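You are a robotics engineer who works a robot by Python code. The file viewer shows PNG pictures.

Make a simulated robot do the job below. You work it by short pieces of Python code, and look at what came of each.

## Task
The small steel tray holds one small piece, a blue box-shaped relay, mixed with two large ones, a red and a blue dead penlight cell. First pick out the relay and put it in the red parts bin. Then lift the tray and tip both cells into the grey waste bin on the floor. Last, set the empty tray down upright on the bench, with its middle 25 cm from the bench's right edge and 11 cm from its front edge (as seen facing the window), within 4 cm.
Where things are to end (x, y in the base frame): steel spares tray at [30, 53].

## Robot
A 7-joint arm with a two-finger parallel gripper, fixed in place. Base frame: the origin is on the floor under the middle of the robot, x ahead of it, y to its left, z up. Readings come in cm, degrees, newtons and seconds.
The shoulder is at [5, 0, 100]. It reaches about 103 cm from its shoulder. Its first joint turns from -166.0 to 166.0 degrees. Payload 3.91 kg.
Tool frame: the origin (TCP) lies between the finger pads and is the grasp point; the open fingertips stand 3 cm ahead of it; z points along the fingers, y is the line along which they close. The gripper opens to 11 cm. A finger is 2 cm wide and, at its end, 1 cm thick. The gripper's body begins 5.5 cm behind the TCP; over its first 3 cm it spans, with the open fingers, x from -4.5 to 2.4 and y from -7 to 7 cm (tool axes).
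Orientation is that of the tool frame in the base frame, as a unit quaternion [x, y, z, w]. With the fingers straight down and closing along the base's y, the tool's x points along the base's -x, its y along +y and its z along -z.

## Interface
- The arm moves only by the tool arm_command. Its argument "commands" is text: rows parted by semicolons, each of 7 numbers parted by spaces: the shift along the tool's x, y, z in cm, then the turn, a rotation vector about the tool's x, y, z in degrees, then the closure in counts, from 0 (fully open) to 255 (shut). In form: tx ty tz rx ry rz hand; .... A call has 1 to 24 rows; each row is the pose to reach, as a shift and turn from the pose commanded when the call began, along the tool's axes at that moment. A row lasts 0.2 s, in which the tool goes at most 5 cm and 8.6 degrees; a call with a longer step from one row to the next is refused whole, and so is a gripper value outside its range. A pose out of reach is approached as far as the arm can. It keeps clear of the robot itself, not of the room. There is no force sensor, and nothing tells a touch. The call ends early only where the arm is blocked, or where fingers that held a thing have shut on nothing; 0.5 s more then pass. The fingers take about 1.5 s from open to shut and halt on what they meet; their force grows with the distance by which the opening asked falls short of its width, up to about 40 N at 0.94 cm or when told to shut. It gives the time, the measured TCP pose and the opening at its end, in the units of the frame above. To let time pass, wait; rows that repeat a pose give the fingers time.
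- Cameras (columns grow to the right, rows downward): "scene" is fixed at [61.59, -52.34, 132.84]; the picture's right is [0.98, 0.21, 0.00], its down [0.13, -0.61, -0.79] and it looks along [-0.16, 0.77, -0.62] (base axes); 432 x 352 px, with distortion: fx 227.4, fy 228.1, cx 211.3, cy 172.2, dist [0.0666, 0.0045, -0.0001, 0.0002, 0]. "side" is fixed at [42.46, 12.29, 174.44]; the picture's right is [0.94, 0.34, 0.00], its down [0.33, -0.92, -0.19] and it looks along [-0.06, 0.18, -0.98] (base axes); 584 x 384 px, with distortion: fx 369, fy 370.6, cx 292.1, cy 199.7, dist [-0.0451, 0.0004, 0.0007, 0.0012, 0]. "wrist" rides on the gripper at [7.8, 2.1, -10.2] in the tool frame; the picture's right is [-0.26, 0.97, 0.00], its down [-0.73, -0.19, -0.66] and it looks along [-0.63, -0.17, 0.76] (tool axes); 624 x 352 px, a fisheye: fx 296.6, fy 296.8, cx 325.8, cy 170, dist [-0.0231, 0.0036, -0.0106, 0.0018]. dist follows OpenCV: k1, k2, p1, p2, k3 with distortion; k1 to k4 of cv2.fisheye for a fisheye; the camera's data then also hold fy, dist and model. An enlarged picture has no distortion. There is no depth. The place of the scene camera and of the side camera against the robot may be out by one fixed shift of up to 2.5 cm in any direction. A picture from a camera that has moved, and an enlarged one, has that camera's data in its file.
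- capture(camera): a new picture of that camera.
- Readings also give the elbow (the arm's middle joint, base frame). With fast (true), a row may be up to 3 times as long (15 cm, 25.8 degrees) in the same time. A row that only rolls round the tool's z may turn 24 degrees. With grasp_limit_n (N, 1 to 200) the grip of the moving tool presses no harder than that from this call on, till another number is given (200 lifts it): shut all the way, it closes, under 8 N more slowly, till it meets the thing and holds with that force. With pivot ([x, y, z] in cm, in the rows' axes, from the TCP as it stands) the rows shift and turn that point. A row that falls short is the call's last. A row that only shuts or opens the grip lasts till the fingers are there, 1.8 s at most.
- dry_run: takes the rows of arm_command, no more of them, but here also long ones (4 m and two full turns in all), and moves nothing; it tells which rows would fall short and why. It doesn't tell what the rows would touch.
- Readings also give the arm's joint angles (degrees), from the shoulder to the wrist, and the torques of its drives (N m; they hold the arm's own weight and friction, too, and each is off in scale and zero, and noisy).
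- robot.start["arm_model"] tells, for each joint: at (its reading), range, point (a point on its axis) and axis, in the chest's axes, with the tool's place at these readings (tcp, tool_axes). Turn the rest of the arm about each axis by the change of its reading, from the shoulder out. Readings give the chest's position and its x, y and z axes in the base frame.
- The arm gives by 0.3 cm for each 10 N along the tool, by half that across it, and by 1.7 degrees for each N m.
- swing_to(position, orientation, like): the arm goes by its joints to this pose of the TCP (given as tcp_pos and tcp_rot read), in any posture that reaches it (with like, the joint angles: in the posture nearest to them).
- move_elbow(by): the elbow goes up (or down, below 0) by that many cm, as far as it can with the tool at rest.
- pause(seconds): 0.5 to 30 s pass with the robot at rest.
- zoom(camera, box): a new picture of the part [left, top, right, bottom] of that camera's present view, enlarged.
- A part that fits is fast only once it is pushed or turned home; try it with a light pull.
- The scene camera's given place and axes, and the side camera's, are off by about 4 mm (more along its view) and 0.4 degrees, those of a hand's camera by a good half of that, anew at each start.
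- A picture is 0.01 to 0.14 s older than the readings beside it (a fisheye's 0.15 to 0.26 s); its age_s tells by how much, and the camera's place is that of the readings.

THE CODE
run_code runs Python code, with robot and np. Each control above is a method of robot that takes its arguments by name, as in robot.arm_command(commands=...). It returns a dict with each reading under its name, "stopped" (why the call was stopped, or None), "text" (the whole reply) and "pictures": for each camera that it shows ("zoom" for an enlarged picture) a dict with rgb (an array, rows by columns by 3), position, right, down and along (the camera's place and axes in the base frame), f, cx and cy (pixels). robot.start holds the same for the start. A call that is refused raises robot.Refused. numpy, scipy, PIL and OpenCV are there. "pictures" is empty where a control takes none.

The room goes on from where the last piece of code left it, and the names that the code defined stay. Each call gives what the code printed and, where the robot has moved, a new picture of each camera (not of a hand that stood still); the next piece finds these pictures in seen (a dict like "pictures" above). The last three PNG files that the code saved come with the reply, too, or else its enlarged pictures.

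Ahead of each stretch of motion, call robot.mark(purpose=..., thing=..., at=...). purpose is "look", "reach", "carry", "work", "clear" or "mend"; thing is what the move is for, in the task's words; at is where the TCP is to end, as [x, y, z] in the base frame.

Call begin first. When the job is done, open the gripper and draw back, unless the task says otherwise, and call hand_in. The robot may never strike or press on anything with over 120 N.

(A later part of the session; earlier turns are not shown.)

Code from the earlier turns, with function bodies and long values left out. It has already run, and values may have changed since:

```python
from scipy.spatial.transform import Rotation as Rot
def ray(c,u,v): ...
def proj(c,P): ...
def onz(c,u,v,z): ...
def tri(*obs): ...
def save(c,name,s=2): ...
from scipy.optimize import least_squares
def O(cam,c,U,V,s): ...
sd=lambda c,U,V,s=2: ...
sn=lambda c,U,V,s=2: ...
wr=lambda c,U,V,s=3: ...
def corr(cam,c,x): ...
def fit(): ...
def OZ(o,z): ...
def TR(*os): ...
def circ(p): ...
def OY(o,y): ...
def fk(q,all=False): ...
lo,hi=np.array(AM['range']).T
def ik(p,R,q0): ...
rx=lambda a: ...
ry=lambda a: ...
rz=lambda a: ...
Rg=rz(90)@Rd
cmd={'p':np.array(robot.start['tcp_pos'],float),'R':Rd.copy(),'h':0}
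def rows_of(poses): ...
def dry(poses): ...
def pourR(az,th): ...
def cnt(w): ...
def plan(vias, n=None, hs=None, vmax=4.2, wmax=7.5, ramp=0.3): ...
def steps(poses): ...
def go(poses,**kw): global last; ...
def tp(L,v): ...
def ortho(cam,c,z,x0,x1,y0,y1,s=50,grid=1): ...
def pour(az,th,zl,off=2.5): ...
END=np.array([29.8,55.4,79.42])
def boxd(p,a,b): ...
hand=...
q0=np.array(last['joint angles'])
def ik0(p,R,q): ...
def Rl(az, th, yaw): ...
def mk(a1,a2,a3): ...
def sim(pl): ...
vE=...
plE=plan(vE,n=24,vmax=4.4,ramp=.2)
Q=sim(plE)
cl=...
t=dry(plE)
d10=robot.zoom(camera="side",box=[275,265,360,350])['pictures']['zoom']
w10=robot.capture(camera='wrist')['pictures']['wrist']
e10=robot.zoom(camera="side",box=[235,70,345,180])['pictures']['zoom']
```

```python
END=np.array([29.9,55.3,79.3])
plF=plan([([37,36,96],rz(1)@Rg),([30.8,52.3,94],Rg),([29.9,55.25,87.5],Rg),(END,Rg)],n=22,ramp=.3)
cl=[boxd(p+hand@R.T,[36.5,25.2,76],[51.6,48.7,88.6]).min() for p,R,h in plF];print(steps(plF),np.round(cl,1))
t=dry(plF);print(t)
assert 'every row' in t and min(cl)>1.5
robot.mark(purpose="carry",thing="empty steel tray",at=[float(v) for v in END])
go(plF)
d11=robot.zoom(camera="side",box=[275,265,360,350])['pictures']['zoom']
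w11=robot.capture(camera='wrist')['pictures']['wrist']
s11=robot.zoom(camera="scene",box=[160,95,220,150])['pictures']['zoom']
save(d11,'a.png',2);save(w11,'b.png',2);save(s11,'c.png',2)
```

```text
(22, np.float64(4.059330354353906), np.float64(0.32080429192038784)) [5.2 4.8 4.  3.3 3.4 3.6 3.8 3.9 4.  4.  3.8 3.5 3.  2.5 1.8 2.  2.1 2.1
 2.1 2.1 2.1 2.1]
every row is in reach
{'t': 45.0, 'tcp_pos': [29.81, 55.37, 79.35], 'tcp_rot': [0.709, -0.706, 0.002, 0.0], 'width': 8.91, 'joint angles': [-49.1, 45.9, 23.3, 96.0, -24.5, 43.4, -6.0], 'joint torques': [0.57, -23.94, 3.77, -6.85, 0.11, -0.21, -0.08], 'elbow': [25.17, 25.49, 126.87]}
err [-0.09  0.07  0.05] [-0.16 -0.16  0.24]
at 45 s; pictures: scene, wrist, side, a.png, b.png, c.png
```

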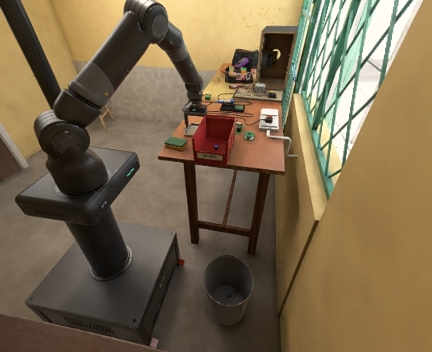

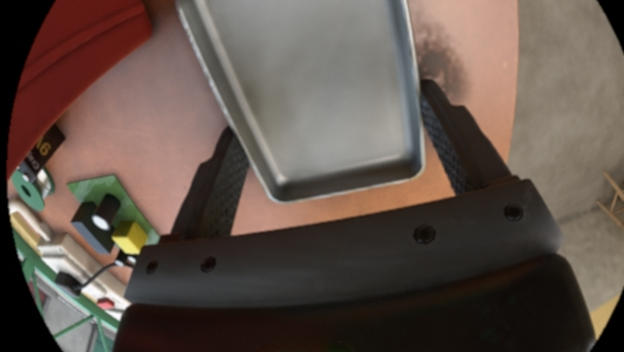

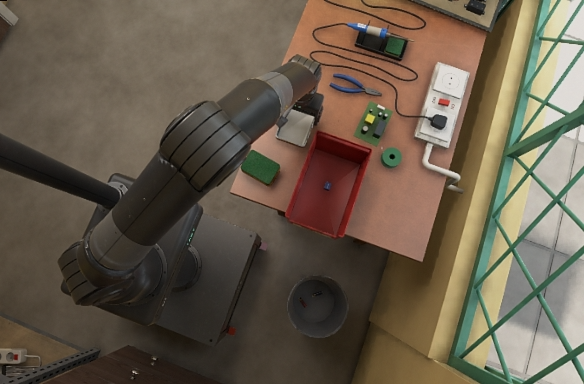

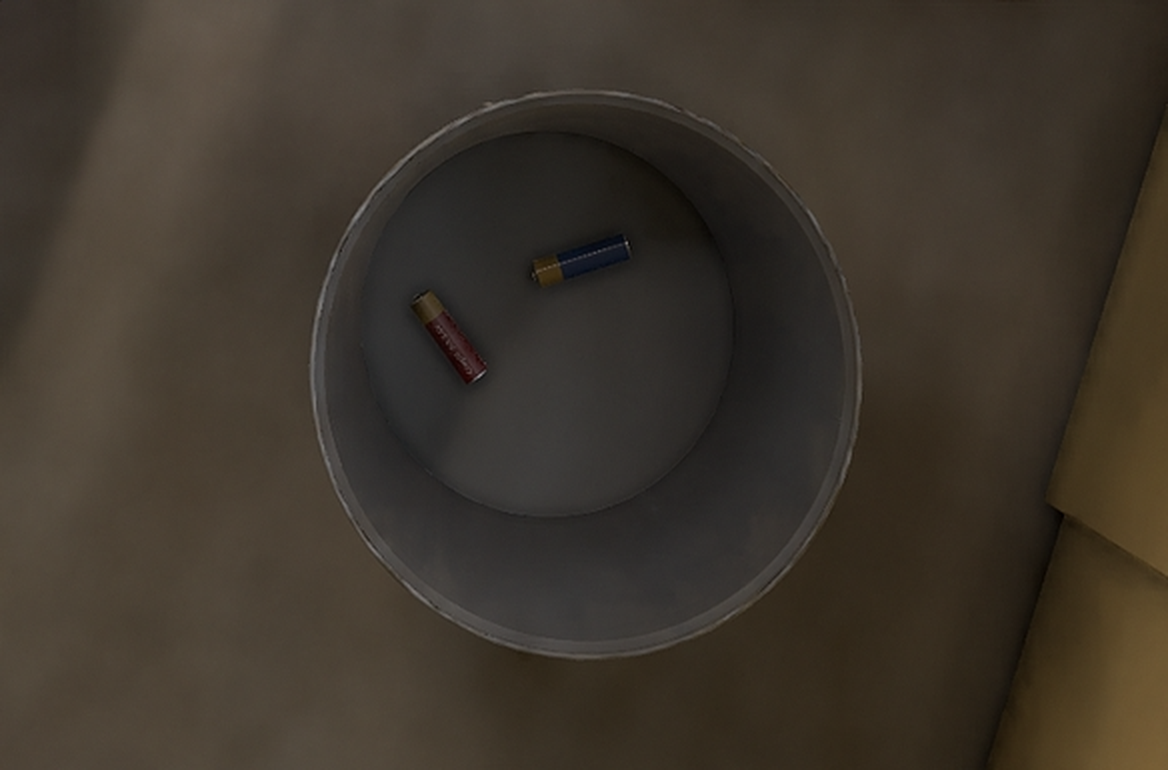

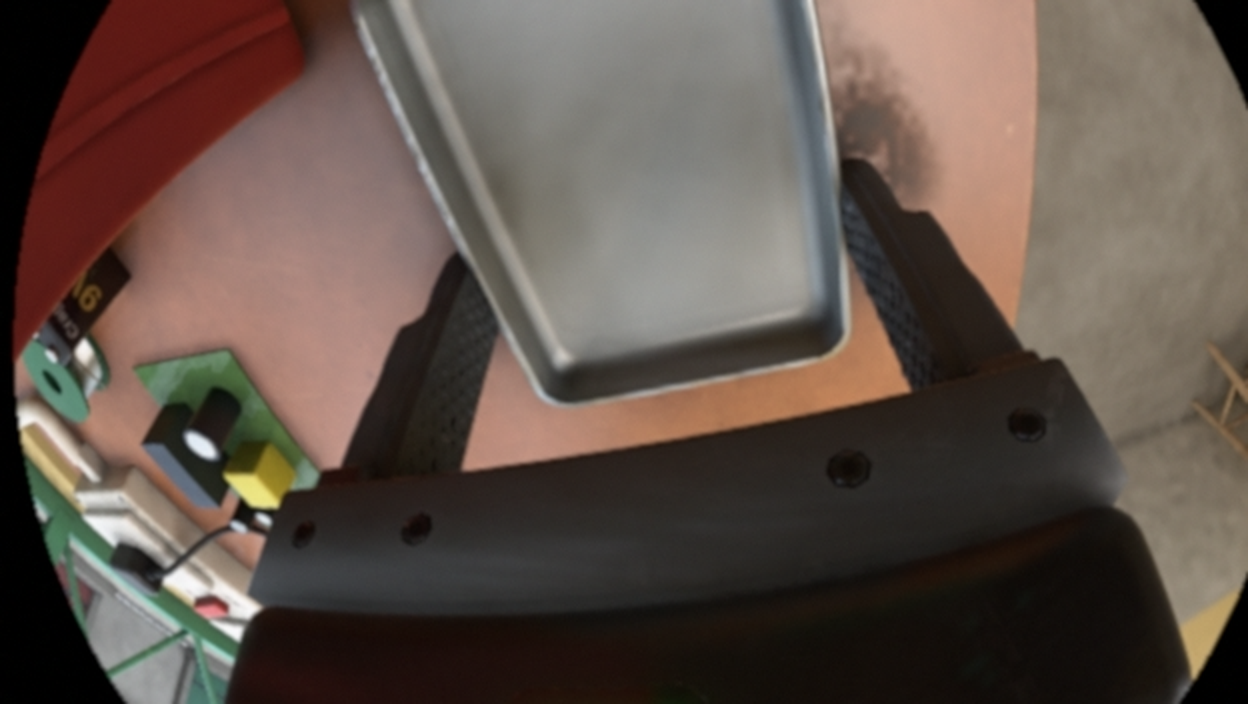

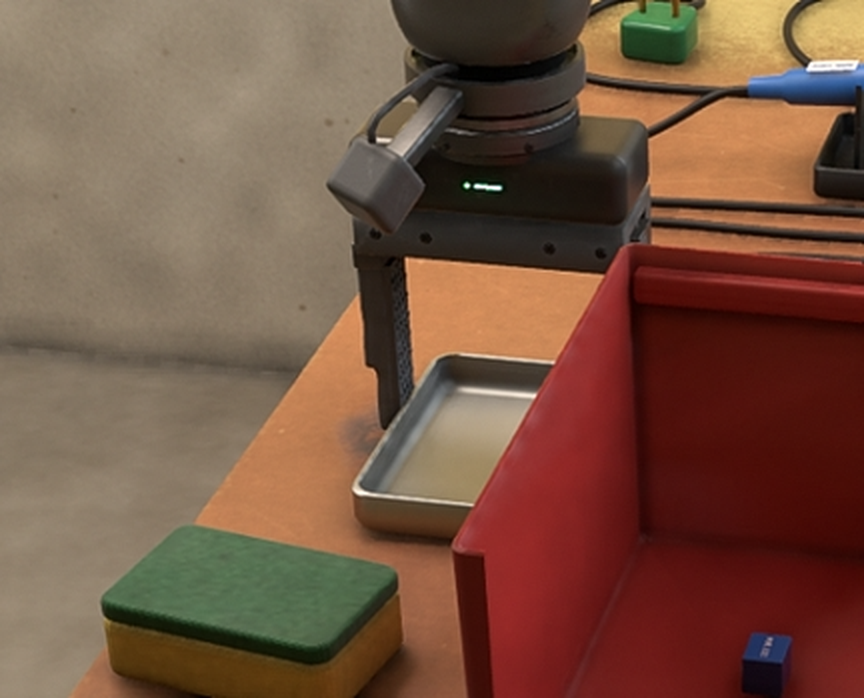

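```python
robot.mark(purpose="clear",thing="steel tray",at=[25,53,99])
p0=(cmd['p'].copy(),Rg,0)
hh=cmd['h'];cmd['h']=0
pl=plan([([29.9,55.3,85],Rg),([25,53,99],Rg)],n=10);cmd['h']=hh
go([p0]+pl)
e12=robot.zoom(camera="side",box=[235,70,345,180])['pictures']['zoom']
ortho('side',e12,77.75,20,40,43,63,s=40,grid=1).save('a.png')
f12=robot.zoom(camera="side",box=[210,20,480,350])['pictures']['zoom'];save(f12,'b.png',2)
g12=robot.zoom(camera="scene",box=[150,90,300,200])['pictures']['zoom'];save(g12,'c.png',2)
```

```text
{'t': 48.2, 'tcp_pos': [25.17, 53.0, 99.22], 'tcp_rot': [0.708, -0.706, 0.001, 0.0], 'width': 11.02, 'joint angles': [-45.8, 26.2, 30.7, 97.4, -15.1, 60.5, -8.7], 'joint torques': [-0.4, -21.57, 3.81, -12.18, 0.08, 0.01, 0.03], 'elbow': [18.71, 16.91, 135.89]}
err [0.17 0.   0.22] [-0.08 -0.08  0.16]
at 48 s; pictures: scene, wrist, side, a.png, b.png, c.png
```

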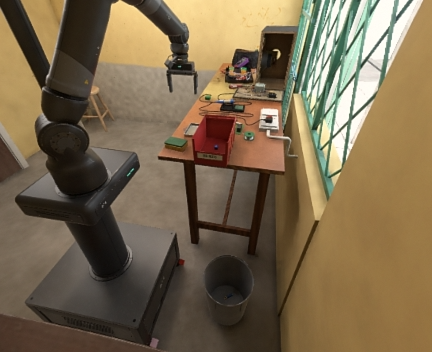

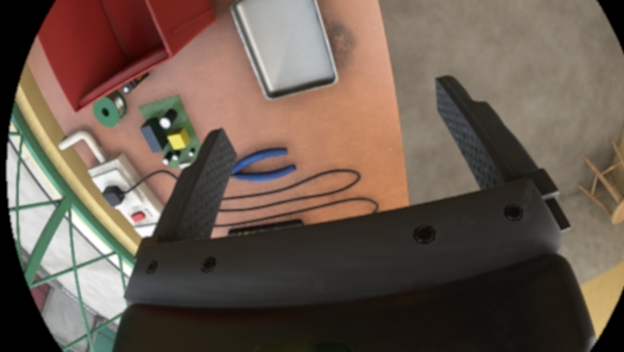

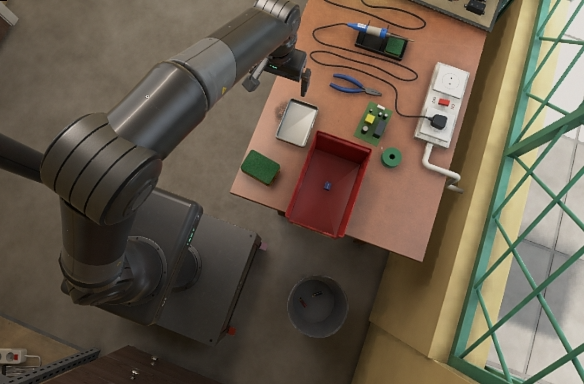

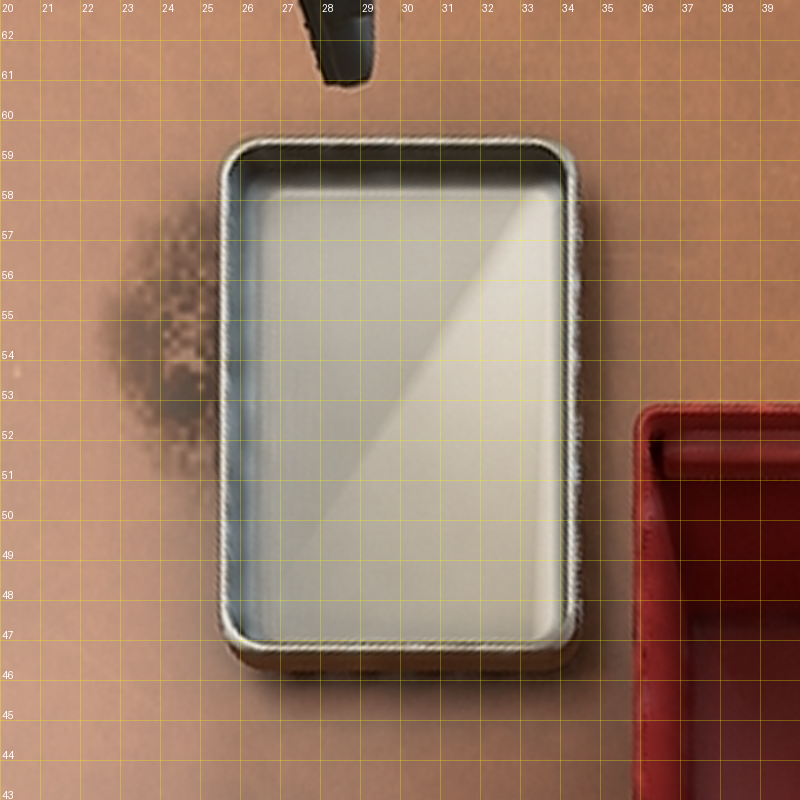

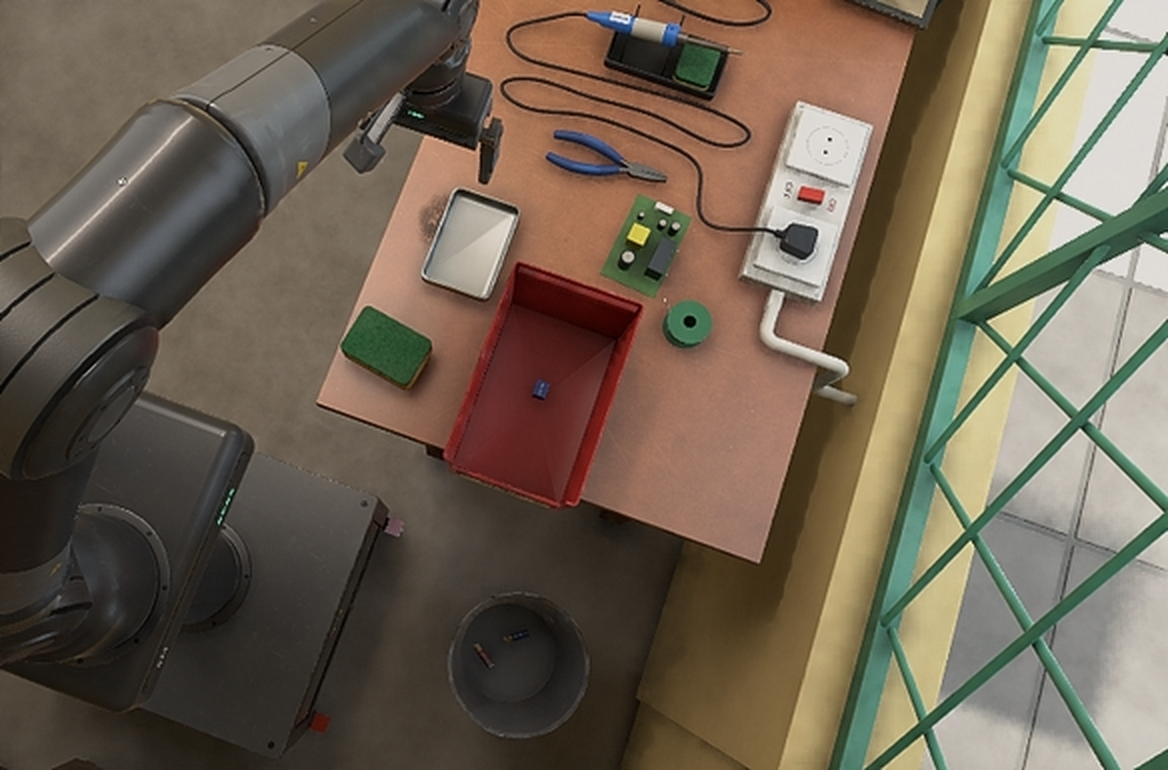

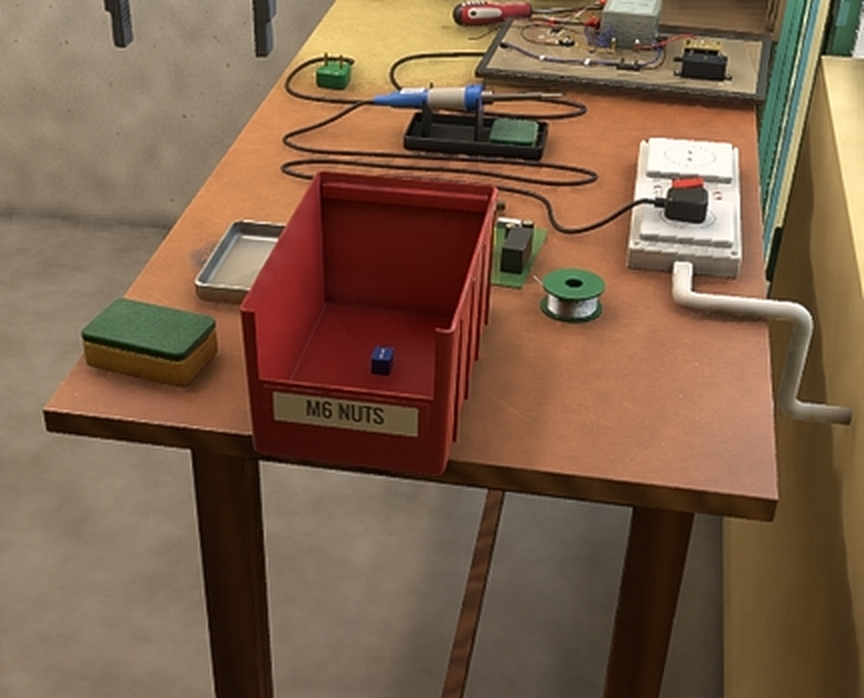

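Request:
hand_in()

```text
Handed in.
```

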